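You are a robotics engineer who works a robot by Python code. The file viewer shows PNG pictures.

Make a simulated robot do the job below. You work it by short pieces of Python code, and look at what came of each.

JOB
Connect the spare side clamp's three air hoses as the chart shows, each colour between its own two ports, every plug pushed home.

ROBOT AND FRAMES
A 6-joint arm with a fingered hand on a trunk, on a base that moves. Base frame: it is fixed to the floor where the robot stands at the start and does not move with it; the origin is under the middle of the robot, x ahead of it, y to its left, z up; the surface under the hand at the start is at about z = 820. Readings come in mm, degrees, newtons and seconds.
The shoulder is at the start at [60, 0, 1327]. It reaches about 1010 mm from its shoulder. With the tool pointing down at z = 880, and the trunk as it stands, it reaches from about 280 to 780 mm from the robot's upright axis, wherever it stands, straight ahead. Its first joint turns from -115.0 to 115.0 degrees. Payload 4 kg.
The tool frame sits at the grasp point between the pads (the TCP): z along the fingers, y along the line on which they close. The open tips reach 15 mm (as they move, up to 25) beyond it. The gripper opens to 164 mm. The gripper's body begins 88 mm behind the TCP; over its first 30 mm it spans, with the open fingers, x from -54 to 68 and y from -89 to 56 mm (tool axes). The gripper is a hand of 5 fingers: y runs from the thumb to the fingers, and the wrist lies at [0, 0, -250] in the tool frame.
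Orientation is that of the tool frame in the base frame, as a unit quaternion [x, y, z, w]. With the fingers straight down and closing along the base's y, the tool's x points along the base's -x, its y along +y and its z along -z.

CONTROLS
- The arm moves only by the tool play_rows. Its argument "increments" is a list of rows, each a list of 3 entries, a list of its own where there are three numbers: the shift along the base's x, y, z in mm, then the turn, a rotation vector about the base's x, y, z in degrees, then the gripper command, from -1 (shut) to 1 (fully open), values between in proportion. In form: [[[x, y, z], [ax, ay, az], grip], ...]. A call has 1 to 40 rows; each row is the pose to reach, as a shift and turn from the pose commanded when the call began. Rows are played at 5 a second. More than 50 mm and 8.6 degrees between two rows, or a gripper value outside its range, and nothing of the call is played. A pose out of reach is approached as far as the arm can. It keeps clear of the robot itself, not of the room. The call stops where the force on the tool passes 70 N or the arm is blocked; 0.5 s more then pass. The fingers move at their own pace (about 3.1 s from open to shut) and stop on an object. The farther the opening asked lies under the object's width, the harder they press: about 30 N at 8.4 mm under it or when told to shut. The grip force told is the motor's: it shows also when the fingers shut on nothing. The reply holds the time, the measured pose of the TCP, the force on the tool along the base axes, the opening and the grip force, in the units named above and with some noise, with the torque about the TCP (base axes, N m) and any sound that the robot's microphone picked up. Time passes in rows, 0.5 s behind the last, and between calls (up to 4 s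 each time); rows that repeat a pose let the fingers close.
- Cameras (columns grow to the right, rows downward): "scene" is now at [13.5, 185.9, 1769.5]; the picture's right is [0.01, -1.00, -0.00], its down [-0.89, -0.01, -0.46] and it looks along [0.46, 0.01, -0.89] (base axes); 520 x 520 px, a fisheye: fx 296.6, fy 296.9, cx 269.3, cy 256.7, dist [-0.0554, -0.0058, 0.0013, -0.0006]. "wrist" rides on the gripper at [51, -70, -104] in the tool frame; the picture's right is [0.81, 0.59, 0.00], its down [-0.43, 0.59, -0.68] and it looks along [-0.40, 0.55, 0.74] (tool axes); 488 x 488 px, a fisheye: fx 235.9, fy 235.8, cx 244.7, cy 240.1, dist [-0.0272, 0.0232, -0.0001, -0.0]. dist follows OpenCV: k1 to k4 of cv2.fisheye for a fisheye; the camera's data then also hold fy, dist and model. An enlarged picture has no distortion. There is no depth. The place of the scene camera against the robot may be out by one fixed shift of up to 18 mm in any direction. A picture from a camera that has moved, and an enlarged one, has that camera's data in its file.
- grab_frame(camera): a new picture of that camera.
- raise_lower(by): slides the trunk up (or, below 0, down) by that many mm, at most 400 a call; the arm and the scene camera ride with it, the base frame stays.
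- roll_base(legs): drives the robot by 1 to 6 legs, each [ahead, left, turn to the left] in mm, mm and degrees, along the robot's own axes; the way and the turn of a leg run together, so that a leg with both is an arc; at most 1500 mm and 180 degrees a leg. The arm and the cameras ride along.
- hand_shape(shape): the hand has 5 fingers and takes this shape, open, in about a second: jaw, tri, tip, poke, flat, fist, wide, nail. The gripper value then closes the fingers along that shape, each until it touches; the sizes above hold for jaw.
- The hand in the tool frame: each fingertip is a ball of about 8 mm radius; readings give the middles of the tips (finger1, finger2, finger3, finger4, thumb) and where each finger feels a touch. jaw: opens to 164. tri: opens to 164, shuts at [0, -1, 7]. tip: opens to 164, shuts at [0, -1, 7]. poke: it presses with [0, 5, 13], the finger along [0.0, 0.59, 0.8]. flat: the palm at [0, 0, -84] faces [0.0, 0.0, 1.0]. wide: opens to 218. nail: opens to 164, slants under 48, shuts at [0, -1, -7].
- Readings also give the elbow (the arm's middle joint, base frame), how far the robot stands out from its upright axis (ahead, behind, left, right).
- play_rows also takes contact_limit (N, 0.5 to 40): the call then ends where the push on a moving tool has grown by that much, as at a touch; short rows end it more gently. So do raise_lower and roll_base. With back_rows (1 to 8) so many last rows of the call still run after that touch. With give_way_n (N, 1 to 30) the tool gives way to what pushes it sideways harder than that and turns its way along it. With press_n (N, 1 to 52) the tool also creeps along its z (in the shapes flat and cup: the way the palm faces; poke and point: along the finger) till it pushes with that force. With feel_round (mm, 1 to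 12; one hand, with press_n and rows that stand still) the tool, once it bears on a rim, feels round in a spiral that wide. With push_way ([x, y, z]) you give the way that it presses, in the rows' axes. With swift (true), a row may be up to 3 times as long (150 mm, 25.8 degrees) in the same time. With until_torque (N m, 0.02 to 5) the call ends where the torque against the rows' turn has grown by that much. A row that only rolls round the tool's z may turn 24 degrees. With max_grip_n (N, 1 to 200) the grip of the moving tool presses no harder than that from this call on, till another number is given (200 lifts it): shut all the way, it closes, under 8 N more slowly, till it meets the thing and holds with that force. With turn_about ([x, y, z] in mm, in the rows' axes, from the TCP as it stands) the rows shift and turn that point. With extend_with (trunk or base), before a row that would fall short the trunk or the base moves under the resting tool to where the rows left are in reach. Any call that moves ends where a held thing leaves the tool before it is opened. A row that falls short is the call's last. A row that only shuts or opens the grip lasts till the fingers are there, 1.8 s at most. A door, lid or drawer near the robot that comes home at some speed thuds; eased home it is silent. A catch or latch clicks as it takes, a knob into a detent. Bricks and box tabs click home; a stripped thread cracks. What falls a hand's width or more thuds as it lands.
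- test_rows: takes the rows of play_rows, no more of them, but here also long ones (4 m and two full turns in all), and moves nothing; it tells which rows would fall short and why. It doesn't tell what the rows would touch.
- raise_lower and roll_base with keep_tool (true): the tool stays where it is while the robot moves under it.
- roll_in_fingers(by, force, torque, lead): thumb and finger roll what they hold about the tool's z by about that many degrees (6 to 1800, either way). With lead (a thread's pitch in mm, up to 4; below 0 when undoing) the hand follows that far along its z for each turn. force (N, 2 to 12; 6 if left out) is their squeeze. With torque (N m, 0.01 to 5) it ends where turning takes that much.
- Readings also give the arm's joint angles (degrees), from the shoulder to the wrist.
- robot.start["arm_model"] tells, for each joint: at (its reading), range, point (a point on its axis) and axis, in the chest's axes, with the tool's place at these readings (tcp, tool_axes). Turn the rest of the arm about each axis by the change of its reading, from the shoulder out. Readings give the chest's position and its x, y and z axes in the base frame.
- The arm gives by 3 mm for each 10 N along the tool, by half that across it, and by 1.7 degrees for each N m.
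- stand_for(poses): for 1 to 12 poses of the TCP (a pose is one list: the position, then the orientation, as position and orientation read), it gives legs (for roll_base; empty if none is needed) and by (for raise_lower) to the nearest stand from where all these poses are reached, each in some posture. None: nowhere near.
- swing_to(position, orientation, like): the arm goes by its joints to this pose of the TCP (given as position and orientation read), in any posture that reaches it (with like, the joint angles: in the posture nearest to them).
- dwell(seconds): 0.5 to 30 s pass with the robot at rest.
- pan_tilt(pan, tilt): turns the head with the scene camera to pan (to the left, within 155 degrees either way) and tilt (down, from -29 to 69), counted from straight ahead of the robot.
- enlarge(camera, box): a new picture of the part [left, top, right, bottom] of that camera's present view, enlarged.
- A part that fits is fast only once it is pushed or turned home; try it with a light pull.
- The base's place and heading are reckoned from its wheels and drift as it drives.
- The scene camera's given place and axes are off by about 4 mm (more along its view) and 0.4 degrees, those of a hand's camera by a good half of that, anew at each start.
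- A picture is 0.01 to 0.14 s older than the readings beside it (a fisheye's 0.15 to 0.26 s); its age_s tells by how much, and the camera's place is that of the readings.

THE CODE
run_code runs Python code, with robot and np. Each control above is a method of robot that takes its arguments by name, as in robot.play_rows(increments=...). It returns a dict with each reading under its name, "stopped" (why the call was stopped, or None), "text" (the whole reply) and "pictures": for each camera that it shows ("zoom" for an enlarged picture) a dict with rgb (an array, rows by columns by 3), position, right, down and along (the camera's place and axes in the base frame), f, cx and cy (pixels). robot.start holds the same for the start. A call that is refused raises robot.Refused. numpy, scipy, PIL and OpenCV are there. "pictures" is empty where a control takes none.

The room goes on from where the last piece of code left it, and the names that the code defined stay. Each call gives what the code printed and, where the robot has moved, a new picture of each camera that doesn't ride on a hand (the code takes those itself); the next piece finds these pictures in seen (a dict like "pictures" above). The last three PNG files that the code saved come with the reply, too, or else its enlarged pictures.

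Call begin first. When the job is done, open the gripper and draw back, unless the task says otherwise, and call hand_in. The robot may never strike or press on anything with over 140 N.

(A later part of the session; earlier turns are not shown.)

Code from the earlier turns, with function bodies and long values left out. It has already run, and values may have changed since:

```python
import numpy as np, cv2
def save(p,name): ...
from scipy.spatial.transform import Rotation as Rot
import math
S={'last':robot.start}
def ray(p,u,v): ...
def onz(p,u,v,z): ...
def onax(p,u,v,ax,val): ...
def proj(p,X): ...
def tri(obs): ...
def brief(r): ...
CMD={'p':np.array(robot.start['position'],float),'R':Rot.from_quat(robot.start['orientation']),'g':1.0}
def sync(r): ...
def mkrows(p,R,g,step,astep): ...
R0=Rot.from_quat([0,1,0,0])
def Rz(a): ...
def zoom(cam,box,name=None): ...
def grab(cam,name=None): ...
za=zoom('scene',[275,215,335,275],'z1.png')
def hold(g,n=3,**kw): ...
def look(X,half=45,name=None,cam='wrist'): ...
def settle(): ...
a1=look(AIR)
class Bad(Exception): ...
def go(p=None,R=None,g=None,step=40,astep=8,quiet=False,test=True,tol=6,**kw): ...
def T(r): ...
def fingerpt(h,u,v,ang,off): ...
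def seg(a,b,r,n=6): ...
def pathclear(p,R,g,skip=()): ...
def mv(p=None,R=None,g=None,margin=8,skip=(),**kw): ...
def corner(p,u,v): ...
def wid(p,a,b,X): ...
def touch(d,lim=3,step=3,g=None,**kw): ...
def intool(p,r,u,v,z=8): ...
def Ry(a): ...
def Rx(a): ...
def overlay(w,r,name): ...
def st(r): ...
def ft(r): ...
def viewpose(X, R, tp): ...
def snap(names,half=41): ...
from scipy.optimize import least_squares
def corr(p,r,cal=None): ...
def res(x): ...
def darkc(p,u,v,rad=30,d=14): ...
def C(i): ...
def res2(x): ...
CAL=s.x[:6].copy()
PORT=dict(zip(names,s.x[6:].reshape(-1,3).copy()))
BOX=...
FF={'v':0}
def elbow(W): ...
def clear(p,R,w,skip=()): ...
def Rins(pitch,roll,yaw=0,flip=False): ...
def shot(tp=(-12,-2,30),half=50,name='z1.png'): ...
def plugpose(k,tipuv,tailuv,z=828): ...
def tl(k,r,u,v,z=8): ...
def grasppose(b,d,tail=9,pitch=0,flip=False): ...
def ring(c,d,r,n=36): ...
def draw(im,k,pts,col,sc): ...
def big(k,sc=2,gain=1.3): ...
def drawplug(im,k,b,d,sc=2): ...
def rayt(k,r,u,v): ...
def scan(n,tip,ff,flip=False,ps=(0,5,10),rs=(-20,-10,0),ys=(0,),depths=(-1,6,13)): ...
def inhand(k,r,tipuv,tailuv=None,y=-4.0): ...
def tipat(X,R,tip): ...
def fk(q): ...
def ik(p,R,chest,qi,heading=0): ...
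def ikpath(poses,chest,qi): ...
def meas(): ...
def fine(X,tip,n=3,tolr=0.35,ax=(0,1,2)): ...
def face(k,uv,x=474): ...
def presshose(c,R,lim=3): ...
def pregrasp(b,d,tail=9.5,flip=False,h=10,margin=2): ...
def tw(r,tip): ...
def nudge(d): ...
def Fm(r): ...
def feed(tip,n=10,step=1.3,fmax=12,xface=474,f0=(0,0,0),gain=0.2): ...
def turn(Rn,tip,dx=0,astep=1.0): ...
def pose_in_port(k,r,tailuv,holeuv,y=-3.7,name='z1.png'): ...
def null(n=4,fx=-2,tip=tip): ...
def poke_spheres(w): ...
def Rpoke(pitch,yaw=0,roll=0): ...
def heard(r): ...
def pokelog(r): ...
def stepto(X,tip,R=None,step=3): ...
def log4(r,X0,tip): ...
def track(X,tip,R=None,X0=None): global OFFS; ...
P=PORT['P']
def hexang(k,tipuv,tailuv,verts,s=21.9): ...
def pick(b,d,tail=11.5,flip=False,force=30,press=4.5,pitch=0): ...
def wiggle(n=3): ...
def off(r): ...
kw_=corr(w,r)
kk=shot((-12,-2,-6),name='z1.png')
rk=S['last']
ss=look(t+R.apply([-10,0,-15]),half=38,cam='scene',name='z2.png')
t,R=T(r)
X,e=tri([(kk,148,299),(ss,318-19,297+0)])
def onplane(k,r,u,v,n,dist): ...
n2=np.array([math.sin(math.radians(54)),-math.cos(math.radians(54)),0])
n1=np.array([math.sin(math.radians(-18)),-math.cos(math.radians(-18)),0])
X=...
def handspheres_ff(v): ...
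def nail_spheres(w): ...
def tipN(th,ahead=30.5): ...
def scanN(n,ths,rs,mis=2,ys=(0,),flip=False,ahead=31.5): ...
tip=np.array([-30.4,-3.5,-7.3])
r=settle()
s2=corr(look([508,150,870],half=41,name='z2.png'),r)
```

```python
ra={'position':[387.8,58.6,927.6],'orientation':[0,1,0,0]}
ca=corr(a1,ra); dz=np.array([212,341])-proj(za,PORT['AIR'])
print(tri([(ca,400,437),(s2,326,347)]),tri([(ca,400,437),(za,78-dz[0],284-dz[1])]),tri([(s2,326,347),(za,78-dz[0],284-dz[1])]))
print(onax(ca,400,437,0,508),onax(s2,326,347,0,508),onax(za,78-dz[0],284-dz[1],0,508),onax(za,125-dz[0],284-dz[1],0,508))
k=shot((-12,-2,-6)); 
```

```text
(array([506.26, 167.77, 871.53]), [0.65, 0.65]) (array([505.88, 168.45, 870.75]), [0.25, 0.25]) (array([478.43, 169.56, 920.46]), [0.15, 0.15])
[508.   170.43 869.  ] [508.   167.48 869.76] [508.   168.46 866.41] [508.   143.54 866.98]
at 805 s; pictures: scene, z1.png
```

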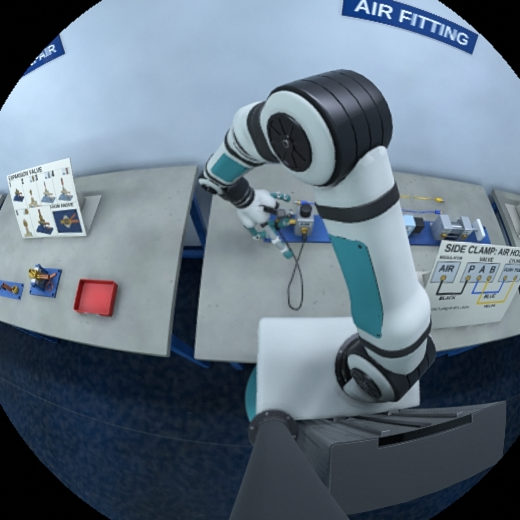

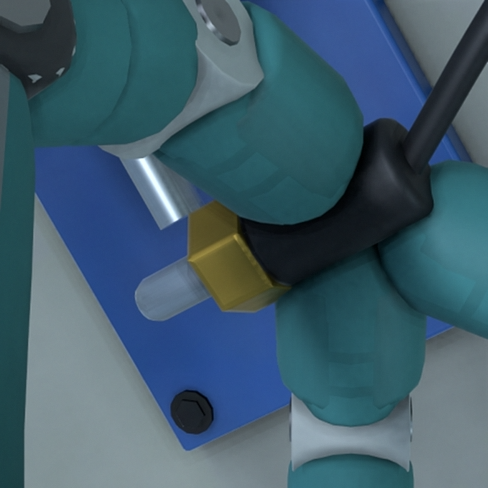

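```python
BOX['rod']=[502,512,143,168,865.5,875.5]; BOX['sup']=[497,517,123,143,860,881]
tip=inhand(k,S['last'],(148,301),(410,163),y=-3.5)
Rk=Rins(0,33)
r=mv(tipat([485,163,895],Rk,tip),Rk,step=10,margin=3)
r=mv(tipat([490,161,858.5],Rk,tip),Rk,step=8,margin=3); print(tw(r,tip))
OFFS=tw(r,tip)-(CMD['p']+CMD['R'].apply(tip))
print(clear(tipat([510.5,160,858.5],Rk,tip),Rk,13)[:3])
for X in ([496,160,858],[503,160,858],[510.5,160,858.5],[510.5,160,861.5]):
    r=track(np.array(X,float),tip,Rk,np.zeros(3))
k=shot((-16,-2,-6))
```

```text
tip [-29.92  -3.5   -8.  ] tail [11.41 -3.5  -9.  ] L 41.3 pitch 1.4
clr (26.5, 'reg', 'th', np.float64(1.0)) t 806.1 pos [455.4, 159.6, 886.8] q [-0.002, 0.959, -0.284, -0.002] F [-0.4, -0.3, -0.6] T [0.0, -0.01, 0.0] w 11.8 ff 17.8 stopped: None
clr (8.4, 'plate', 'f3', np.float64(1.0)) t 807.9 pos [461.8, 157.2, 850.2] q [-0.002, 0.959, -0.284, -0.002] F [-0.4, 1.1, 0.0] T [-0.02, 0.01, -0.01] w 11.8 ff 17.7 stopped: None
[491.76 158.7  858.66]
[(1.7, 'reg', 'th'), (7.9, 'sup', 'th'), (8.4, 'plate', 'f3')]
[495.06 159.6  857.66] F [-0.06  0.04  0.09] T [0.02, -0.03, -0.02] f4 [-88.9, -29.1, 4.8] None w 11.8 18.0
[501.26 160.1  858.46] F [-0.21  0.08 -0.37] T [-0.02, -0.04, 0.01] f4 [-88.9, -29.1, 4.8] None w 11.8 18.2
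[510.06 161.5  856.76] F [-0.23 -0.4   0.29] T [0.03, 0.04, 0.0] f4 [-88.9, -29.1, 4.8] None w 11.8 17.8
[511.16 160.5  861.46] F [-0.02  0.29 -0.18] T [-0.03, 0.0, 0.07] f4 [-88.9, -29.1, 4.8] None w 11.8 17.7
at 812 s; pictures: scene, z1.png
```

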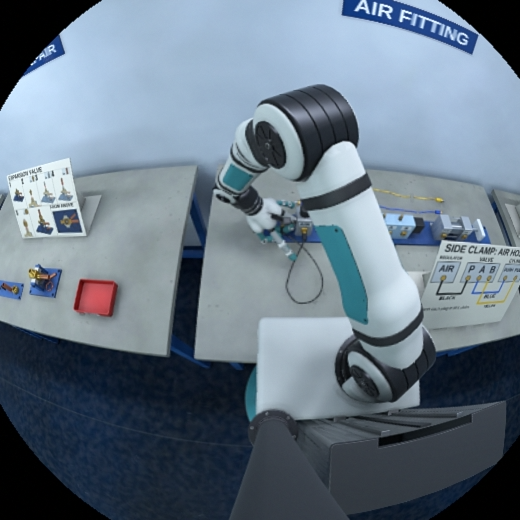

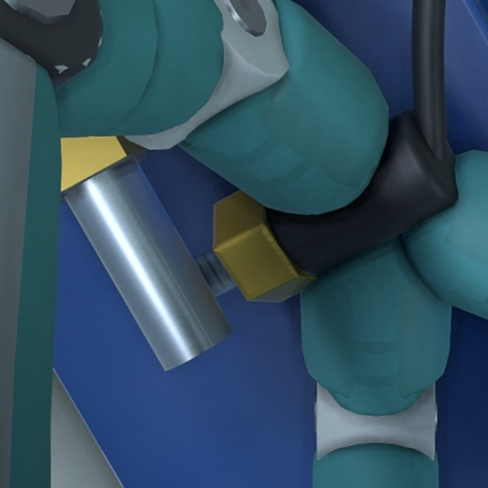

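```python
r=hold(-1,2,max_grip_n=13)
G=np.array([0,-3.5,-8.]); G0=tw(S['last'],G)+[0,0,0.8]; OFFS=tw(S['last'],G)-(CMD['p']+CMD['R'].apply(G))
ims=[]
for a in (4,8,12):
    r=track(G0,G,Rk*Ry(-a)); off(r)
    if np.linalg.norm(Fm(r))>7: break
k=shot((-16,-2,-6))
```

```text
[-0.38  1.13 -0.22] F [-0.12  0.19  0.06] T [-0.01, 0.04, 0.01] f4 [-88.9, -29.1, 4.8] None w 11.6 12.7
t 813.8 w 11.6 ff 12.7 tips [[7.0, 11.2, -8.3], [-6.9, 10.4, -8.0], [0.7, -12.9, -9.5]] touch [[4.5, 6.1, -5.7], [-4.9, 5.6, -6.2], [0.2, -8.0, -7.9]] f4 [-88.9, -29.1, 4.8]
[ 1.28 -1.01  0.33] F [ 0.37  0.17 -1.84] T [-0.01, 0.03, 0.02] f4 [-88.9, -29.1, 4.8] None w 11.5 13.2
t 814.9 w 11.5 ff 13.2 tips [[7.0, 11.2, -8.3], [-6.9, 10.4, -8.0], [0.7, -12.9, -9.5]] touch [[4.1, 7.7, -4.1], [-5.2, 6.1, -4.8], [-0.5, -8.3, -8.4]] f4 [-88.9, -29.1, 4.8]
[-0.52  0.98 -0.33] F [ 0.78 -0.27 -1.74] T [0.02, 0.03, 0.01] f4 [-88.9, -29.1, 4.8] None w 11.2 12.5
t 815.8 w 11.2 ff 12.5 tips [[7.0, 11.2, -8.3], [-6.8, 11.1, -7.9], [0.7, -12.9, -9.5]] touch [[3.9, 7.5, -6.3], [-4.8, 6.5, -4.7], [1.3, -8.7, -8.6]] f4 [-88.9, -29.1, 4.8]
at 816 s; pictures: scene, z1.png
```

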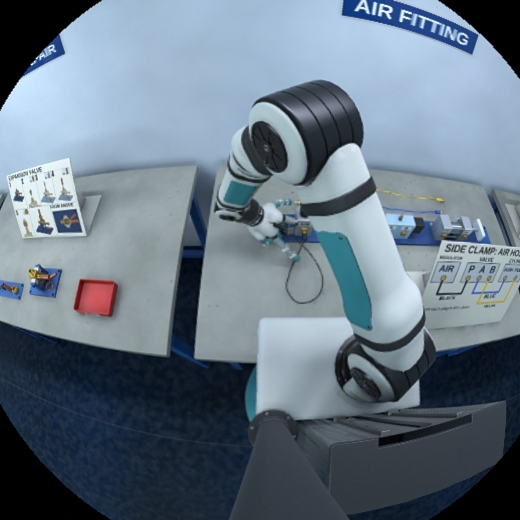

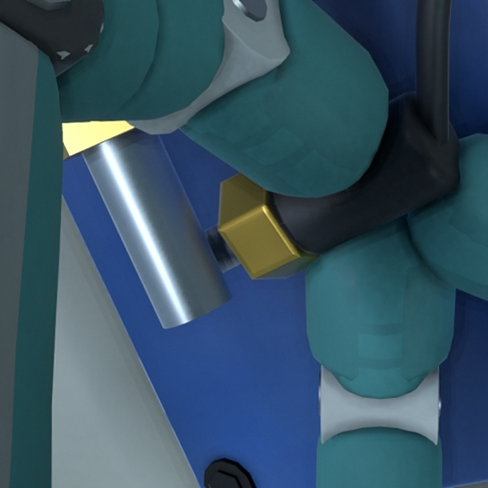

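```python
for a in (16,20,23):
    r=track(G0,G,Rk*Ry(-a)); off(r)
    if np.linalg.norm(Fm(r))>7 or r['gripper_width']<9.5: break
r=track(G0+[-2,0,-2.5],G); r=hold(-1,2,max_grip_n=16)
r=track(G0+[-18,0,-2],G); off(r)
k=shot((-14,-2,-2))
```

```text
[-1.98 -0.88 -0.44] F [-0.16 -0.38 -2.26] T [-0.03, 0.05, -0.03] f4 [-88.9, -29.1, 4.8] None w 11.3 13.1
t 817.2 w 11.3 ff 13.1 tips [[7.0, 11.2, -8.3], [-5.9, 10.4, -7.6], [0.7, -12.9, -9.5]] touch [[5.6, 6.2, -6.8], [-4.8, 6.4, -4.6], [0.0, -8.1, -8.3]] f4 [-88.9, -29.1, 4.8]
[ 0.56  0.24 -0.19] F [ 0.42 -0.53 -2.12] T [-0.03, 0.08, -0.03] f4 [-88.9, -29.1, 4.8] None w 11.3 13.3
t 818.3 w 11.3 ff 13.3 tips [[7.0, 11.2, -8.3], [-5.9, 11.7, -7.2], [0.7, -12.9, -9.5]] touch [[6.1, 6.0, -7.3], [-4.4, 5.9, -4.3], [0.3, -7.9, -6.7]] f4 [-88.9, -29.1, 4.8]
[ 0.19  0.68 -0.72] F [ 0.27 -0.74 -1.99] T [0.0, 0.05, -0.02] f4 [-88.9, -29.1, 4.8] None w 11.3 13.1
t 819.2 w 11.3 ff 13.1 tips [[7.0, 11.2, -8.3], [-5.9, 11.7, -7.2], [0.7, -12.9, -9.5]] touch [[6.1, 6.7, -7.8], [-3.8, 6.2, -2.9], [-0.9, -7.6, -7.7]] f4 [-88.9, -29.1, 4.8]
[ 1.57 -0.32  0.08] F [ 0.72 -0.29 -1.24] T [0.0, 0.04, 0.0] f4 [-88.9, -29.1, 4.8] None w 11.3 13.7
[-0.43 -0.92 -1.12] F [-0.31 -0.26 -0.06] T [-0.04, -0.01, 0.02] f4 [-88.9, -29.1, 4.8] None w 10.5 16.1
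t 822.2 w 10.5 ff 16.1 tips [[6.6, 10.5, -8.2], [-5.9, 11.7, -7.2], [-0.1, -11.3, -9.3]] touch [[6.2, 5.7, -6.9], [-4.7, 6.2, -4.3], [-0.1, -7.5, -6.6]] f4 [-88.9, -29.1, 4.8]
at 823 s; pictures: scene, z1.png
```

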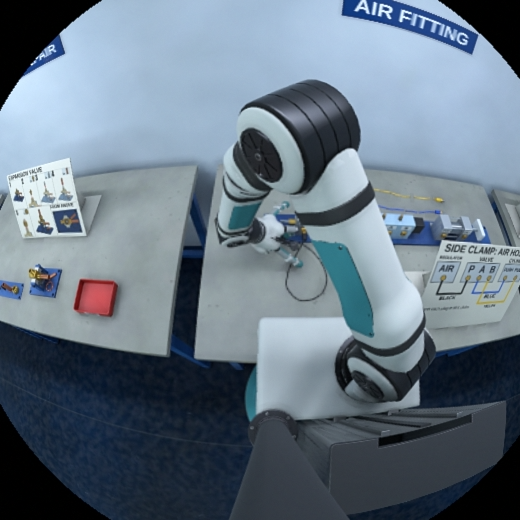

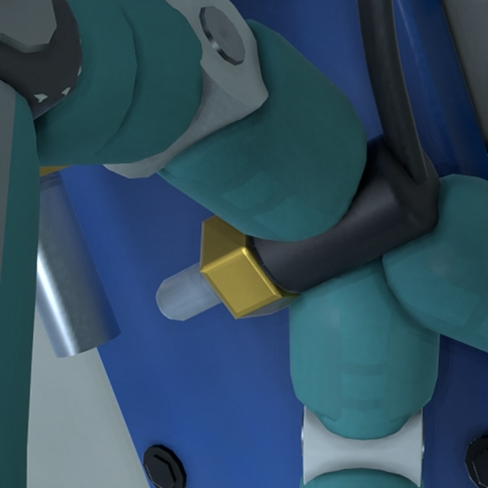

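```python
for y in (-3,-3.5,-4.2): inhand(k,S['last'],(169,301),(413,180),y=y)
t,R=T(S['last']); b=t+R.apply(inhand(k,S['last'],(413,180),y=-3.3)); a=t+R.apply(inhand(k,S['last'],(169,301),y=-3.3)); d=(a-b)/np.linalg.norm(a-b); print(a,d)
im=big(k,2,1.4); drawplug(im,k,b,d); save(im,'z1.png')
```

```text
tip [-29.09  -3.    -5.69] tail [10.02 -3.   -7.98] L 39.2 pitch 3.4
tip [-28.53  -3.5   -6.42] tail [10.31 -3.5  -8.7 ] L 38.9 pitch 3.4
tip [-27.73  -4.2   -7.46] tail [10.72 -4.2  -9.71] L 38.5 pitch 3.4
tip [10.19 -3.3  -8.41]
tip [-28.75  -3.3   -6.13]
[490.23 165.01 867.09] [0.94 0.19 0.28]
at 823 s; pictures: z1.png
```

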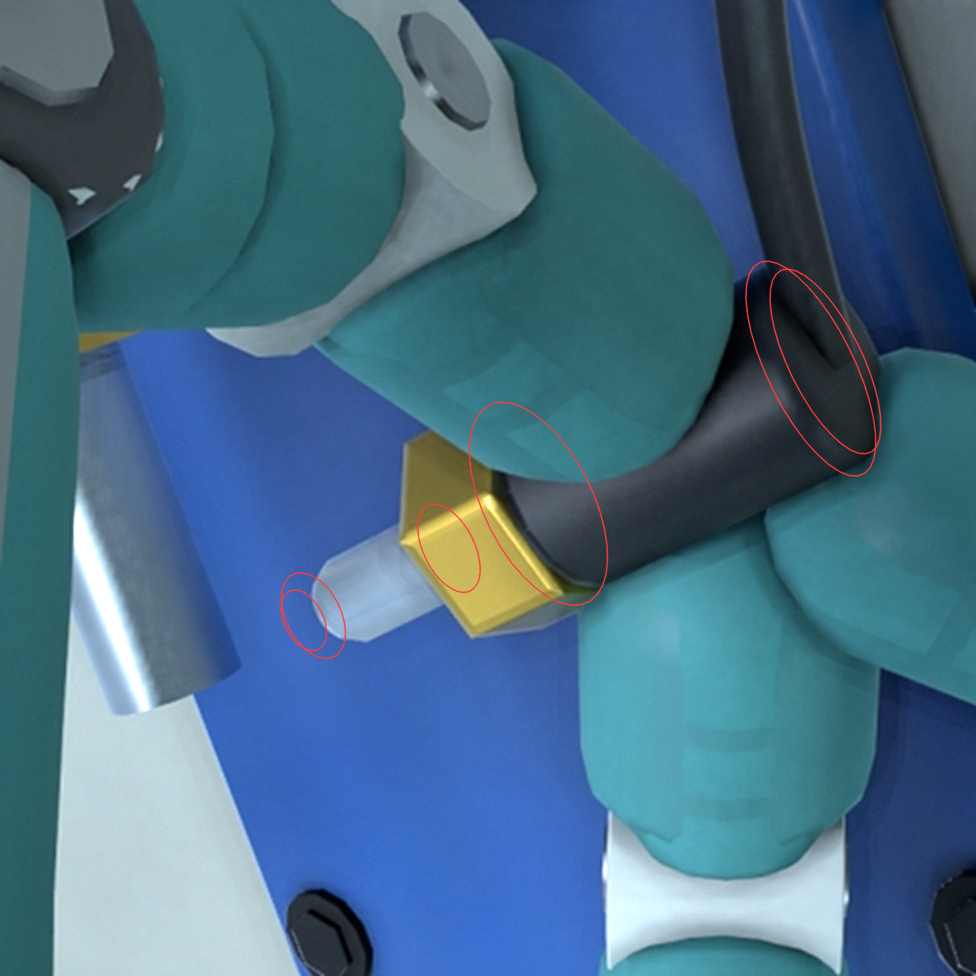

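```python
from scipy.optimize import brentq
def inhand2(k,r,tipuv,tailuv,y0=-3.4,L=42.0,show=True):
    o,da=rayt(k,r,*tipuv); _,db=rayt(k,r,*tailuv)
    def f(x):
        a=o+da*x[0]; b=o+db*x[1]; s=(0-b[0])/(a[0]-b[0]); return [np.linalg.norm(a-b)-L,(b+(a-b)*s)[1]-y0]
    x=least_squares(f,[160,130]).x; a=o+da*x[0]; b=o+db*x[1]; d=(a-b)/L
    if show: print('tip',a,'tail',b,'nosedown %.1f yaw(+y) %.1f'%(math.degrees(math.asin(d[2])),math.degrees(math.asin(d[1]))))
    return a,d
for y0 in (-2.8,-3.4,-4): inhand2(k,S['last'],(169,301),(413,180),y0)
inhand2(kk,rk,(148,299),(408,152))
r=S['last']; t,R=T(r); ss=look(t+R.apply([-15,0,-5]),half=25,cam='scene',name='z2.png')
```

```text
tip [-31.31  -1.05  -2.81] tail [10.24 -3.37 -8.52] nosedown 7.8 yaw(+y) 3.2
tip [-30.83  -1.46  -3.42] tail [10.64 -4.07 -9.52] nosedown 8.3 yaw(+y) 3.6
tip [-30.35  -1.89  -4.05] tail [ 11.05  -4.77 -10.53] nosedown 8.9 yaw(+y) 3.9
tip [-30.8   -3.37  -6.79] tail [11.2  -3.41 -6.14] nosedown -0.9 yaw(+y) 0.0
at 823 s; pictures: z2.png
```

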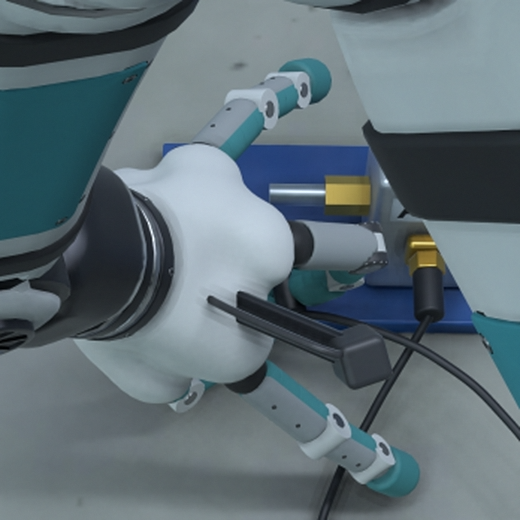

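```python
def Rfor(d,roll,mis=0,myaw=0,flip=False):
    B=(Rz(-180) if flip else Rz(0))*R0; v=B.apply(d); A,_=Rot.align_vectors([[1,0,0]],[v])
    return Rz(myaw)*Ry(-mis)*Rx(-roll)*A*B
tip,dN=inhand2(k,S['last'],(169,301),(413,180))
Ri=Rfor(dN,27,3); print(Ri.apply(dN),Ri.apply([0,0,-1]))
for ff in (0,16):
    FF['v']=ff
    for d,h in ((5,55),(5,40),(4,25),(-2,14),(-2,0),(7,0)): print(ff,d,h,clear(tipat(P+[d,0,h],Ri,tip+[0,2,0]),Ri,13,('portP',))[:2])
r=mv(CMD['p']+[-10,12,45],step=12,margin=2)
r=mv([420,150,965],Rins(5,5),step=15,astep=4,margin=4)
r=mv([395,40,975],Rins(5,5),step=20,margin=4)
r=mv([420,-70,975],Rins(5,10),step=20,margin=4)
r=mv(tipat(P+[5,0,90],Ri,tip),Ri,step=12,astep=3,margin=4)
r=mv(tipat(P+[5,0,62],Ri,tip),Ri,step=8,margin=3)
k=shot((-14,-2,-2)); off(S['last']); print(S['last']['joint angles'])
```

```text
tip [-30.83  -1.46  -3.42] tail [10.64 -4.07 -9.52] nosedown 8.3 yaw(+y) 3.6
[ 1.   -0.    0.05] [-0.19  0.45  0.87]
0 5 55 [(10.0, 'valve', 'f3'), (39.3, 'm1', 'f4')]
0 5 40 [(6.4, 'valve', 'f3'), (27.4, 'm1', 'f4')]
0 4 25 [(7.4, 'valve', 'f3'), (16.0, 'm1', 'f4')]
0 -2 14 [(6.2, 'm1', 'f4'), (12.2, 'valve', 'f4')]
0 -2 0 [(0.4, 'valve', 'f4'), (5.2, 'm1', 'f4')]
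0 7 0 [(4.5, 'valve', 'f3'), (10.4, 'm1', 'f4')]
16 5 55 [(10.0, 'valve', 'f3'), (17.2, 'm1', 'f4')]
16 5 40 [(6.4, 'valve', 'f3'), (10.6, 'm1', 'f4')]
16 4 25 [(0.2, 'valve', 'f4'), (3.8, 'm1', 'f4')]
16 -2 14 [(-9.2, 'valve', 'f4'), (-0.9, 'm1', 'f4')]
16 -2 0 [(-12.9, 'valve', 'f4'), (-0.9, 'm1', 'f4')]
16 7 0 [(-8.8, 'valve', 'f4'), (5.3, 'm1', 'f4')]
clr (16.7, 'table', 'f1', np.float64(0.2)) t 824.0 pos [457.3, 169.9, 897.6] q [-0.059, 0.939, -0.28, 0.189] F [-0.9, 0.2, -0.5] T [0.01, -0.04, 0.02] w 10.5 ff 15.6 stopped: None
clr (17.7, 'knob2', 'f4', np.float64(0.73)) t 826.2 pos [420.9, 147.7, 964.7] q [-0.007, 0.998, -0.043, 0.042] F [0.2, -0.1, 0.4] T [0.01, 0.0, 0.02] w 10.5 ff 16.5 stopped: None
clr (21.0, 'knob1', 'f4', np.float64(0.07)) t 828.3 pos [395.2, 41.2, 973.4] q [-0.007, 0.998, -0.042, 0.042] F [0.3, 0.5, -0.6] T [0.01, -0.01, 0.0] w 10.5 ff 15.9 stopped: None
clr (53.8, 'm1', 'f4', np.float64(1.0)) t 830.1 pos [419.4, -72.2, 975.6] q [-0.006, 0.995, -0.087, 0.043] F [-0.5, -0.4, 0.4] T [-0.02, -0.01, 0.02] w 10.5 ff 15.4 stopped: None
clr (37.5, 'valve', 'f3', np.float64(1.0)) t 832.0 pos [449.1, -116.8, 948.9] q [0.016, 0.967, -0.233, 0.103] F [-0.5, 0.0, -0.4] T [0.02, -0.01, 0.0] w 10.5 ff 16.1 stopped: None
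clr (13.5, 'valve', 'f3', np.float64(1.0)) t 833.2 pos [449.0, -117.4, 921.8] q [0.016, 0.967, -0.233, 0.103] F [0.4, 0.0, 0.2] T [0.03, 0.02, 0.02] w 10.5 ff 16.0 stopped: None
t 833.7 w 10.5 ff 15.9 tips [[6.6, 10.5, -8.2], [-5.9, 11.7, -7.2], [-0.1, -11.3, -9.3]] touch [[5.0, 6.1, -5.6], [-5.5, 6.2, -4.4], [0.4, -6.8, -7.5]] f4 [-88.9, -29.1, 4.8]
[0.9, 16.1, 0.0, 139.2, -67.9, 29.1, -27.0]
at 834 s; pictures: scene, z1.png
```

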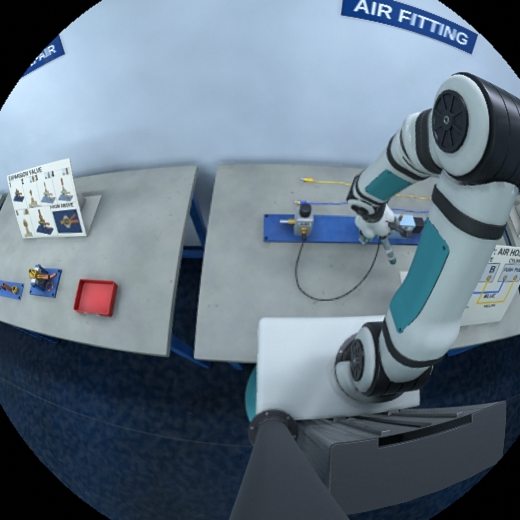

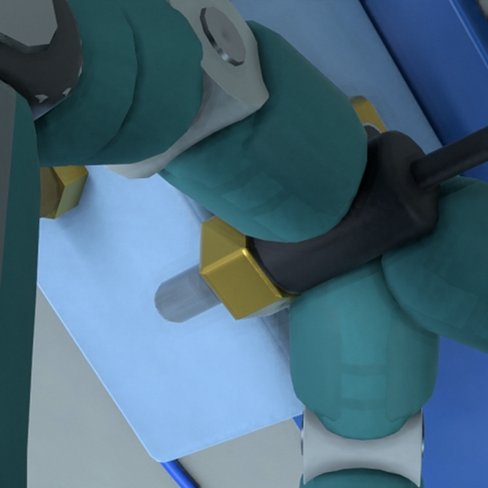

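```python
tip,dN=inhand2(k,S['last'],(167,303),(415,176))
Ri=Rfor(dN,29,3)
OFFS=tw(S['last'],tip)-(CMD['p']+CMD['R'].apply(tip))
for d,h in ((4,46),(4,34),(3,26),(0,20),(-3,15),(-3.5,8),(-3,2),(-3,0),(-3,0)):
    r=track(P+[d,0,h],tip,Ri,P)
k=shot((-22,-2,-2),half=45); st(S['last']); print(proj(k,P),proj(k,tw(S['last'],tip)))
```

```text
tip [-31.12  -1.98  -3.56] tail [10.59 -3.88 -8.06] nosedown 6.2 yaw(+y) 2.6
[ 5.79 -0.99 45.85] F [-0.11 -0.12 -0.2 ] T [0.0, 0.01, -0.02] f4 [-88.9, -29.1, 4.8] None w 10.5 15.5
[ 3.59  1.31 32.85] F [-0.34 -0.3  -0.34] T [-0.02, 0.0, -0.01] f4 [-88.9, -29.1, 4.8] None w 10.5 15.4
[ 3.59  0.31 26.95] F [-0.06  0.06 -0.42] T [0.01, 0.0, 0.0] f4 [-88.9, -29.1, 4.8] None w 10.5 15.9
[ 0.18 -1.35 19.28] F [1.82 0.12 1.45] T [-0.01, -0.09, 0.05] f4 [-91.4, -30.1, 3.9] [-83.1, -27.7, -3.5] w 10.5 16.1
[-3.56  1.85 16.33] F [ 3.39 -0.75  3.8 ] T [-0.08, -0.16, -0.01] f4 [-96.2, -32.1, 0.3] [-86.9, -30.0, -6.9] w 10.5 16.1
[-1.21  1.31 10.98] F [ 2.78 -0.45  5.3 ] T [-0.1, -0.29, 0.04] f4 [-100.4, -33.3, -1.6] [-87.9, -29.8, -13.9] w 10.5 15.8
[-2.25 -1.03  2.52] F [1.78 0.21 6.81] T [-0.08, -0.41, 0.01] f4 [-104.4, -35.5, -4.8] [-90.7, -30.2, -21.6] w 10.5 16.4
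[-2.3  -0.08  1.24] F [2.07 0.25 5.59] T [-0.06, -0.43, 0.01] f4 [-107.3, -36.8, -7.3] [-91.2, -29.9, -23.6] w 10.5 16.3
[-3.72 -0.86 -0.2 ] F [2.8  0.24 6.56] T [-0.08, -0.39, 0.07] f4 [-108.0, -36.3, -8.4] [-92.1, -29.9, -24.9] w 10.5 15.7
time: 844.1 | position: [439.9, -117.6, 860.4] | orientation: [0.01, 0.964, -0.252, 0.086] | force: [3.2, 0.3, 6.8] | mean force: [2.27, 0.21, 6.54] | torque: [-0.11, -0.41, 0.06] | gripper_width: 10.5 | finger_force: 16.1 | shape: nail | fingertips: [[88.6, -28.9, 4.5], [6.6, 10.5, -8.2], [-5.9, 11.7, -7.2], [-108.0, -36.3, -8.4], [-0.1, -11.3, -9.3]] | touch: [-, [5.3, 5.4, -5.9], [-4.7, 5.8, -3.8], [-91.8, -30.1, -25.9], [0.0, -6.6, -7.1]] | 
[195.53 288.92] [213.28 272.58]
at 844 s; pictures: scene, z1.png
```

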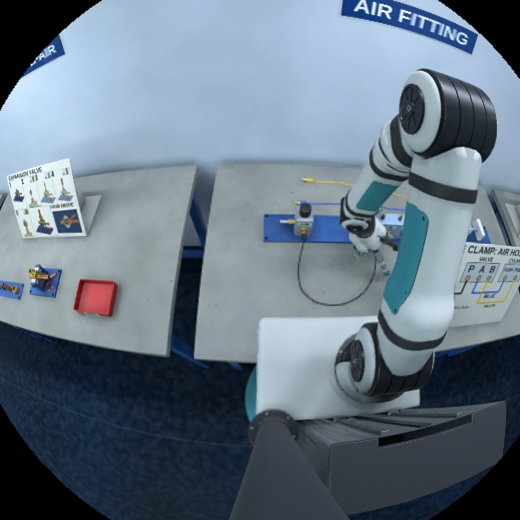

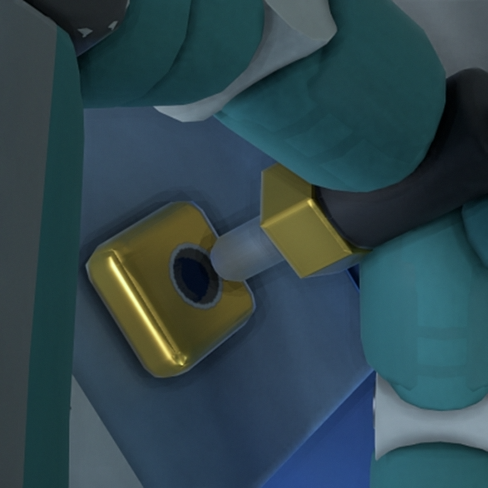

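```python
z_,r_=S['shot']; t,R=T(r_); print(np.array2string(R.inv().apply([z_['right'],z_['down'],z_['along']]),precision=4),R.inv().apply(z_['position']-t),z_['f'],z_['cx'],z_['cy'])
AX=np.array([[0.8091,0.5877,0],[-0.4326,0.596,-0.6766],[-0.3978,0.5473,0.7364]])
def camT(k):
    q=dict(k); dR=Rot.from_rotvec(CAL[3:],degrees=True); q['position']=np.array([51,-70,-104.])+CAL[:3]; q['right'],q['down'],q['along']=dR.apply(AX); return q
def rayt(k,r,u,v): return ray(camT(k),u,v)
print(inhand2(kk,rk,(148,299),(408,152)))
o,dd=rayt(k,None,225,261); print('tip on ray',o+dd*((tip-o)@dd),tip)
def holeT(k,r,uv,x=474):
    t,R=T(r); o,dd=rayt(k,r,*uv); ow=t+R.apply(o); dw=R.apply(dd); return ow+dw*(x-ow[0])/dw[0]
print(holeT(k,S['last'],(195,276))-P)
```

```text
[[ 0.81    0.5865  0.0021]
 [-0.4298  0.596  -0.6782]
 [-0.3991  0.5485  0.7347]] [  51.58  -70.31 -103.21] 1211.1 422.9 210.7
tip [-31.5   -3.53  -5.12] tail [10.48 -3.36 -4.05] nosedown -1.5 yaw(+y) -0.2
(array([-31.5 ,  -3.53,  -5.12]), array([-1.  , -0.  , -0.03]))
tip on ray [-29.93  -1.71  -2.82] [-31.12  -1.98  -3.56]
[ 0.42 -1.02 -0.76]
at 844 s; pictures: none, as the robot has not moved
```

```python
tip=np.array([-29.93,-1.71,-2.82]); Pt=P+[0.4,-0.6,-0.4]
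OFFS=tw(S['last'],tip)-(CMD['p']+CMD['R'].apply(tip)); print(tw(S['last'],tip)-Pt)
def creep(Pt,tip,fx0,n=8,step=0.8,dfx=3.0,dmax=3.0):
    for i in range(n):
        e=Pt-tw(S['last'],tip)
        r=nudge([step,np.clip(e[1]*0.6,-1,1),np.clip(e[2]*0.6,-1,1)]); log4(r,Pt,tip)
        if Fm(r)[0]<fx0-dfx or tw(r,tip)[0]-Pt[0]>dmax: break
creep(Pt,tip,2.0,n=9)
k=shot((-22,-2,-2),half=45); off(S['last'])
```

```text
[-5.15 -0.42 -0.86]
[-4.52  0.59 -1.56] F [ 1.86 -0.21  5.55] T [-0.07, -0.38, -0.01] f4 [-108.0, -36.3, -8.4] [-91.3, -29.9, -25.4] w 10.5 15.9
[-3.82  0.05 -1.47] F [1.29 0.51 4.95] T [-0.12, -0.31, 0.03] f4 [-108.6, -36.2, -7.2] [-89.9, -28.9, -24.8] w 10.5 15.9
[-3.64 -0.84 -0.52] F [1.17 0.25 3.68] T [-0.07, -0.27, 0.05] f4 [-107.0, -36.1, -6.4] [-88.5, -28.4, -25.1] w 10.5 16.1
[-2.02 -0.76  1.13] F [ 1.27 -0.15  3.59] T [-0.06, -0.22, -0.02] f4 [-103.7, -33.2, -5.1] [-88.2, -27.5, -25.3] w 10.5 15.9
[-2.34 -0.2  -0.8 ] F [ 2.09 -0.67  4.74] T [-0.02, -0.32, -0.01] f4 [-102.3, -33.7, -3.7] [-86.2, -28.5, -26.6] w 10.5 16.0
[-1.04 -0.16  0.51] F [ 1.26 -0.8   2.94] T [0.03, -0.21, -0.08] f4 [-102.3, -35.5, -3.9] [-87.3, -29.7, -25.2] w 10.5 15.7
[-1.05 -0.22  0.53] F [ 0.7  -2.05  4.01] T [0.06, -0.21, -0.07] f4 [-102.3, -35.5, -3.9] [-87.1, -28.9, -24.6] w 10.5 15.8
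[-1.06 -0.1   0.38] F [ 0.75 -2.32  4.45] T [0.01, -0.22, -0.06] f4 [-102.3, -35.5, -3.9] [-87.0, -28.8, -25.6] w 10.5 16.3
[ 0.54 -0.1  -0.02] F [ 0.09 -2.02  4.38] T [0.01, -0.23, -0.05] f4 [-102.3, -35.5, -3.9] [-86.4, -28.2, -26.5] w 10.5 16.2
t 851.2 w 10.5 ff 16.0 tips [[6.6, 10.5, -8.2], [-6.2, 11.4, -8.1], [-0.1, -11.3, -9.3]] touch [[4.2, 5.2, -5.5], [-4.6, 6.3, -5.4], [-0.9, -7.4, -5.3]] f4 [-102.3, -35.5, -3.9]
at 851 s; pictures: scene, z1.png
```

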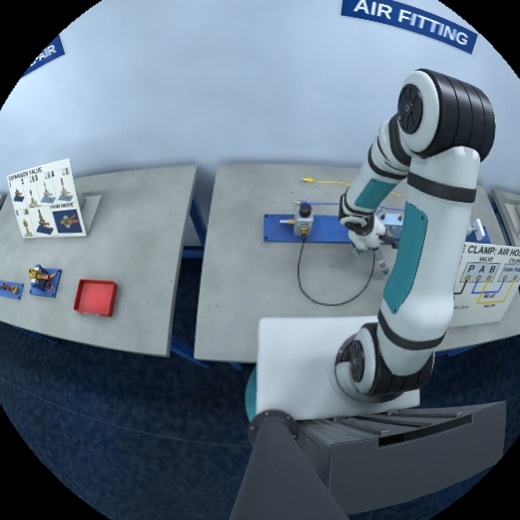

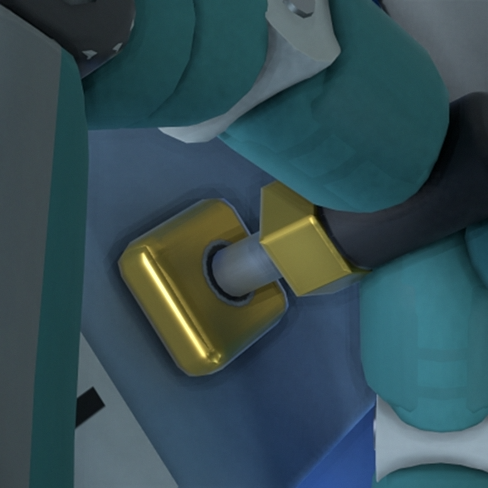

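```python
G=np.array([0,-3.2,-6.3]); print(tw(S['last'],G)-Pt)
r=hold(-1,2,max_grip_n=22)
def push(Pt,G,tip,fx0,n=12,step=1.3,fmax=15,dmax=8.5):
    for i in range(n):
        e=Pt-tw(S['last'],G)
        r=nudge([step,np.clip(e[1]*0.6,-1,1),np.clip(e[2]*0.6,-1,1)]); dep=tw(r,tip)[0]-Pt[0]; tc=r.get('touch') or [None]*5
        print('depth %.1f'%dep,'G',(tw(r,G)-Pt)[1:],'F',Fm(r),'T',r['torque'],'w',r['gripper_width'],r['finger_force'],'touch',tc[1],tc[2],tc[4],heard(r))
        if heard(r) or Fm(r)[0]<fx0-fmax or dep>dmax or r['gripper_width']<8.5: break
    return r
r=push(Pt,G,tip,1.5,fmax=13)
k=shot((-18,-2,-4),half=50); off(S['last'])
```

```text
[-29.6   -0.25  -1.47]
depth 1.0 G [-0.45 -1.17] F [-1.12 -2.09  4.01] T [-0.04, -0.16, -0.13] w 10.4 22.4 touch [4.9, 5.5, -4.9] [-4.2, 5.8, -3.2] [-0.8, -7.9, -6.8] []
depth 0.8 G [-0.25 -0.86] F [-2.86 -2.25  3.41] T [0.01, -0.21, -0.06] w 10.4 21.7 touch [4.9, 5.5, -6.0] [-4.3, 5.9, -4.3] [-1.6, -8.1, -5.7] []
depth 1.7 G [ 0.55 -1.56] F [-3.62 -2.27  2.36] T [0.01, -0.19, -0.06] w 10.2 22.1 touch [5.9, 6.2, -6.1] [-4.3, 6.1, -4.0] [-1.3, -8.3, -6.2] []
depth 3.1 G [0.95 0.34] F [-5.5  -3.49  2.14] T [-0.02, -0.2, -0.06] w 10.1 21.9 touch [5.8, 6.2, -6.2] [-3.5, 6.2, -4.1] [-1.0, -8.1, -6.3] []
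depth 6.1 G [ 0.45 -0.16] F [-4.73 -2.63  3.48] T [0.01, -0.16, -0.06] w 10.2 21.9 touch [6.9, 6.0, -6.8] [-3.0, 5.9, -3.1] [-0.7, -8.2, -5.7] []
depth 5.8 G [-0.94 -0.66] F [-6.35 -1.53  2.85] T [0.01, -0.13, -0.04] w 10.3 22.0 touch [5.0, 5.4, -5.9] [-3.2, 6.5, -4.6] [-1.0, -8.6, -5.8] []
depth 5.6 G [-0.14  0.24] F [-8.52 -1.68  3.8 ] T [-0.01, -0.22, 0.0] w 10.2 21.9 touch [5.5, 5.9, -6.3] [-3.1, 6.1, -3.9] [-1.1, -7.5, -5.9] []
depth 7.0 G [-0.24  0.24] F [-8.96 -2.43  4.06] T [-0.01, -0.23, -0.01] w 10.2 22.0 touch [5.5, 5.0, -6.0] [-3.2, 6.6, -4.0] [-1.1, -7.9, -5.8] []
depth 7.1 G [-0.74  1.34] F [-10.39  -2.33   3.87] T [-0.01, -0.19, -0.07] w 10.3 22.0 touch [6.3, 6.4, -6.5] [-3.3, 6.0, -4.3] [-1.8, -8.1, -6.3] []
depth 7.4 G [-0.34  1.04] F [-12.16  -2.27   6.07] T [-0.02, -0.28, 0.01] w 10.3 22.1 touch [6.1, 6.1, -5.5] [-2.8, 5.5, -4.0] [-1.2, -7.6, -5.8] []
t 859.6 w 10.3 ff 22.1 tips [[8.2, 10.1, -8.2], [-5.2, 10.8, -8.7], [-0.3, -12.6, -8.8]] touch [[6.0, 5.2, -5.8], [-2.9, 6.0, -4.5], [-1.1, -8.0, -5.8]] f4 [-95.9, -31.8, 0.8]
at 860 s; pictures: scene, z1.png
```

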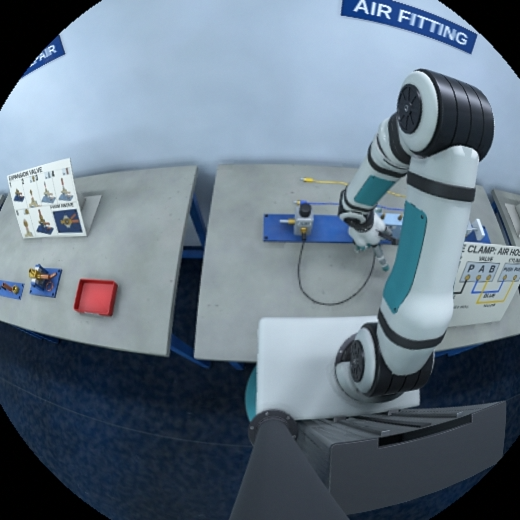

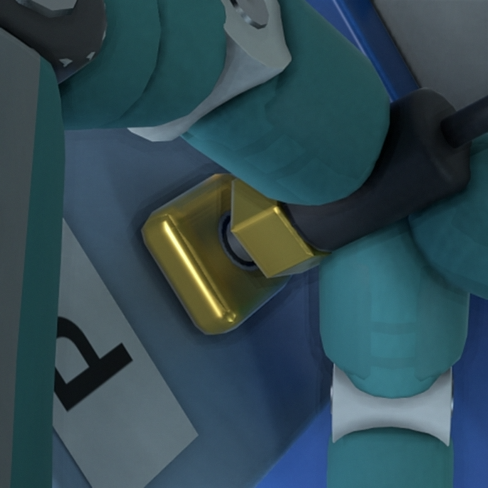

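```python
r=hold(-1,3,max_grip_n=28); st(r)
r=push(Pt,G,tip,1.5,n=8,step=1.3,fmax=21,dmax=14)
k=shot(tp=(-25,-2,-3),half=50)
```

```text
time: 860.4 | position: [452.4, -117.3, 863.6] | orientation: [0.014, 0.964, -0.252, 0.083] | force: [-11.4, -3.3, 5.7] | mean force: [-12.37, -2.52, 6.48] | torque: [-0.03, -0.25, -0.05] | gripper_width: 10.3 | finger_force: 27.8 | shape: nail | fingertips: [[88.6, -28.9, 4.5], [8.2, 10.1, -8.2], [-5.2, 10.8, -8.7], [-95.9, -31.8, 0.8], [-0.4, -12.4, -8.5]] | touch: [-, [6.4, 6.1, -5.3], [-4.0, 5.6, -3.5], [-78.0, -25.5, -28.1], [-0.6, -8.0, -5.6]] | 
depth 7.5 G [-0.24  0.94] F [-13.57  -4.37   6.94] T [0.03, -0.28, -0.08] w 10.3 28.2 touch [6.5, 5.8, -6.9] [-2.8, 6.4, -4.4] [-1.8, -7.8, -4.7] []
depth 9.2 G [ 0.66 -1.27] F [-16.44  -7.16   7.61] T [0.01, -0.33, -0.12] w 10.0 27.9 touch [6.1, 5.8, -6.1] [-2.1, 5.4, -3.9] [-0.9, -7.4, -5.8] []
depth 9.7 G [ 0.46 -0.96] F [-18.3   -5.39   6.05] T [0.03, -0.28, -0.07] w 10.0 28.1 touch [6.4, 6.0, -5.8] [-2.5, 6.3, -4.0] [-0.4, -7.8, -5.9] []
depth 10.0 G [ 0.48 -0.06] F [-20.53  -5.07   5.22] T [0.06, -0.24, -0.07] w 10.0 28.8 touch [6.0, 6.5, -5.9] [-2.5, 5.9, -4.4] [-1.1, -7.0, -6.1] []
at 864 s; pictures: scene, z1.png
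```

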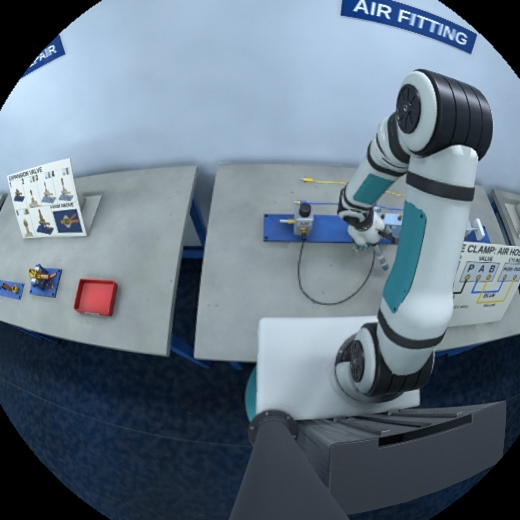

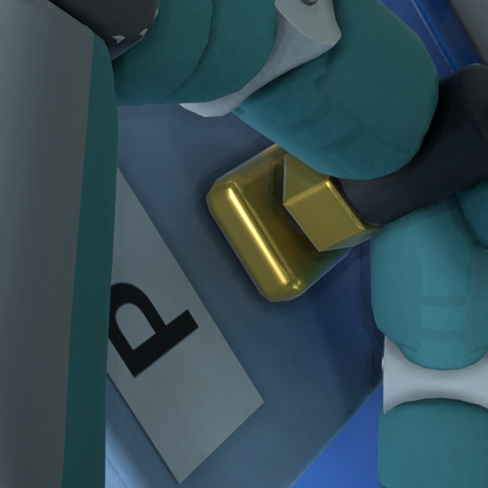

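```python
r=push(Pt,G,tip,1.5,n=6,step=1.2,fmax=28,dmax=15)
k=shot(tp=(-25,-2,-3),half=50)
```

```text
depth 11.5 G [0.16 1.54] F [-19.06  -3.06   7.76] T [0.03, -0.22, 0.02] w 10.2 28.3 touch [5.1, 6.5, -6.3] [-2.5, 6.4, -3.5] [-0.9, -8.1, -6.2] []
depth 11.6 G [0.26 1.34] F [-19.49  -4.89  10.23] T [0.06, -0.19, -0.02] w 10.3 27.9 touch [6.1, 6.1, -6.2] [-2.3, 5.9, -4.7] [-1.1, -8.1, -6.0] []
depth 11.6 G [ 0.06 -0.56] F [-21.61  -3.1   11.96] T [0.06, -0.24, 0.13] w 10.9 28.0 touch [6.2, 6.7, -5.6] [-0.4, 6.0, -4.6] [-0.6, -7.9, -6.4] []
depth 12.0 G [ 0.05 -0.96] F [-22.23  -2.87  12.19] T [0.1, -0.28, 0.17] w 10.9 28.0 touch [6.5, 6.4, -5.5] [-1.6, 6.5, -5.7] [-1.1, -7.9, -7.0] ['heard: snap']
at 867 s; pictures: scene, z1.png
```

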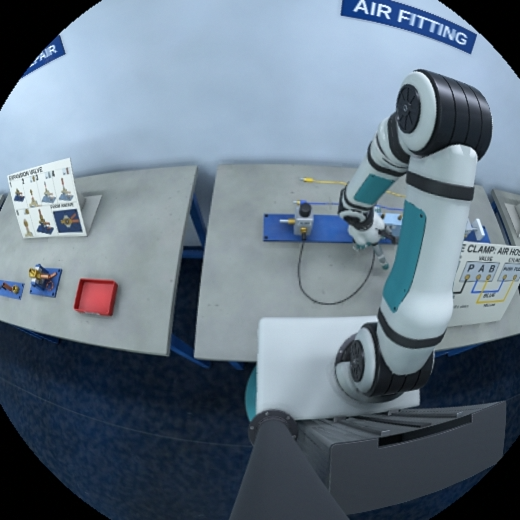

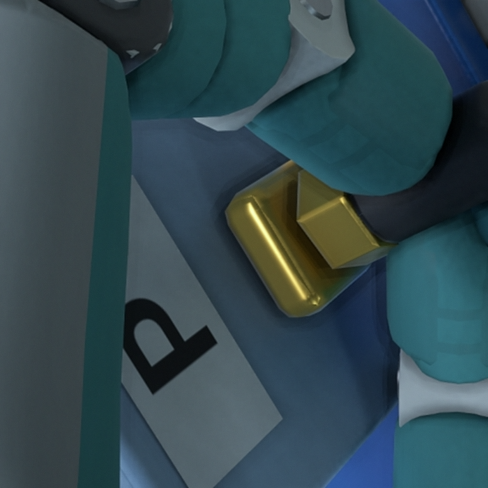

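```python
null(n=5,fx=0)
r=S['last']; print(tw(r,tip)-Pt, Fm(r))
for i in range(3):
    r=nudge([-1.0,0,0]); print(tw(r,tip)-Pt, Fm(r), r['gripper_width'], heard(r))
    if Fm(r)[0]>6: break
k=shot(tp=(-25,-2,-3),half=50)
```

```text
null [457.4, -118.7, 862.6] [-16.02  -1.32   4.62] [-0.02, -0.14, 0.23] 10.6
null [456.3, -118.2, 865.0] [-9.37  0.59  0.85] [-0.05, 0.0, 0.18] 10.3
null [455.9, -118.2, 865.5] [-3.78 -1.66 -0.64] [-0.02, 0.06, 0.12] 10.3
null [456.4, -116.9, 863.0] [-2.66  0.64  0.61] [-0.04, -0.02, 0.14] 10.2
null [456.4, -117.1, 863.1] [-2.38  0.33 -0.16] [-0.07, 0.07, 0.14] 9.6
[11.4   0.09  1.66] [-2.38  0.33 -0.16]
[11.3   0.18  1.86] [-1.04 -1.18 -0.03] 9.6 []
[11.19  0.23  1.97] [ 2.08 -2.02 -0.52] 9.6 []
[11.19  0.23  2.07] [ 2.72 -2.64 -0.96] 9.6 []
at 873 s; pictures: scene, z1.png
```

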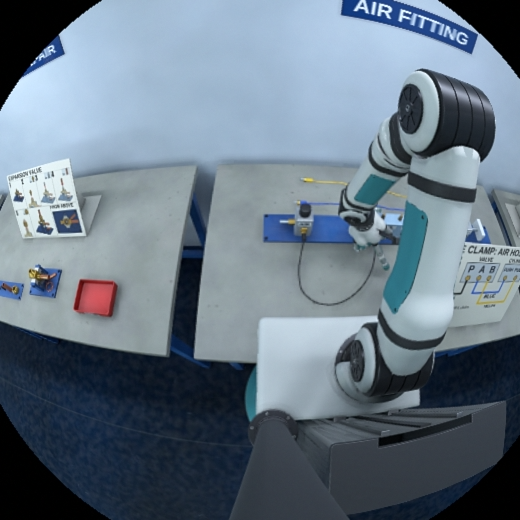

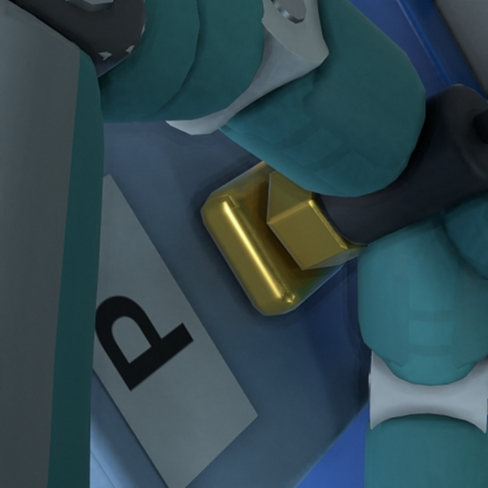

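```python
for i in range(3):
    r=nudge([-1.0,0,0]); print(tw(r,tip)-Pt, Fm(r), r['gripper_width'], heard(r))
    if Fm(r)[0]>6.5: break
k=shot(tp=(-25,-2,-3),half=50,name='z1.png')
null(n=3,fx=0)
r=hold(-0.68,8); st(r)
k=shot(tp=(-25,-2,-3),half=60,name='z2.png')
```

```text
[11.69 -0.77  1.47] [ 4.11 -2.33 -0.87] 9.8 []
[11.49 -0.67  1.67] [ 5.74 -1.71 -1.76] 9.8 []
[11.29 -0.65  1.48] [ 8.85 -1.99  0.11] 9.8 []
null [456.4, -118.1, 863.2] [ 4.17  0.3  -1.38] [-0.04, 0.15, 0.05] 9.7
null [456.5, -118.0, 862.9] [ 0.36 -1.79  1.37] [0.01, 0.04, 0.01] 9.7
null [456.6, -118.1, 862.8] [ 2.63 -0.37  2.27] [-0.02, 0.08, -0.03] 9.8
time: 881.2 | position: [453.9, -115.8, 863.9] | orientation: [0.006, 0.965, -0.251, 0.082] | force: [-3.9, 4.6, -1.2] | mean force: [-1.63, 2.17, 0.45] | torque: [-0.04, -0.01, 0.26] | gripper_width: 25.6 | finger_force: 0.0 | shape: nail | fingertips: [[113.3, -36.9, -11.5], [12.1, 17.4, -7.1], [-12.3, 16.3, -7.3], [-113.5, -37.3, -11.0], [-0.9, -21.2, -6.1]] | touch: [-, -, [-28.4, 27.9, -8.9], -, -] |
at 882 s; pictures: scene, z1.png, z2.png
```

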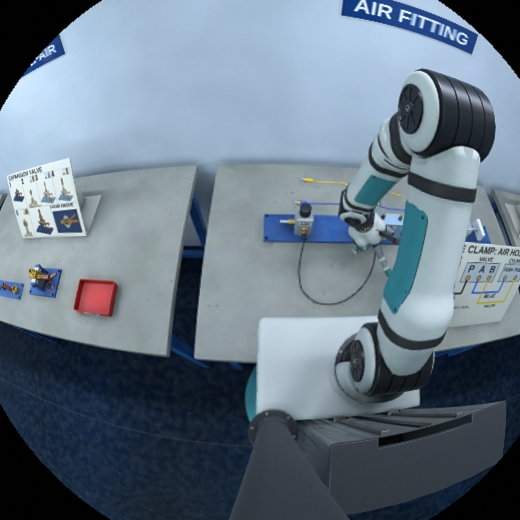

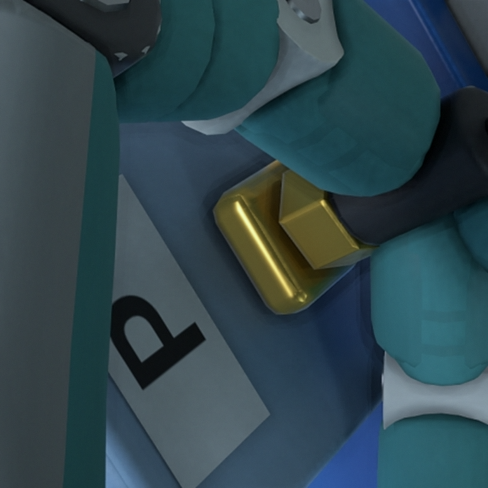

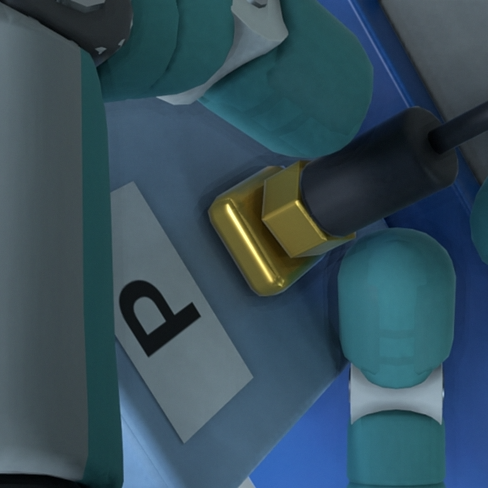

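```python
zt=CMD['R'].apply([0,0,1])
for i in range(5):
    r=nudge(-zt*6+np.array([-0.7,0,0])); print(r['position'],Fm(r),r['touch'])
    if np.linalg.norm(Fm(r))>10: break
else:
    r=go(CMD['p']+[0,20,70],step=15)
    st(r)
    k=shot(tp=(-20,0,100),half=90,name='z1.png')
```

```text
[452.0, -112.8, 869.6] [-2.18  1.46 -0.11] [None, None, [-29.9, 26.0, -9.1], None, None]
Traceback (most recent call last):
  File "code138", line 3, in <module>
    r=nudge(-zt*6+np.array([-0.7,0,0])); print(r['position'],Fm(r),r['touch'])
                                                                   ~^^^^^^^^^
KeyError: 'touch'
at 884 s; pictures: scene
```

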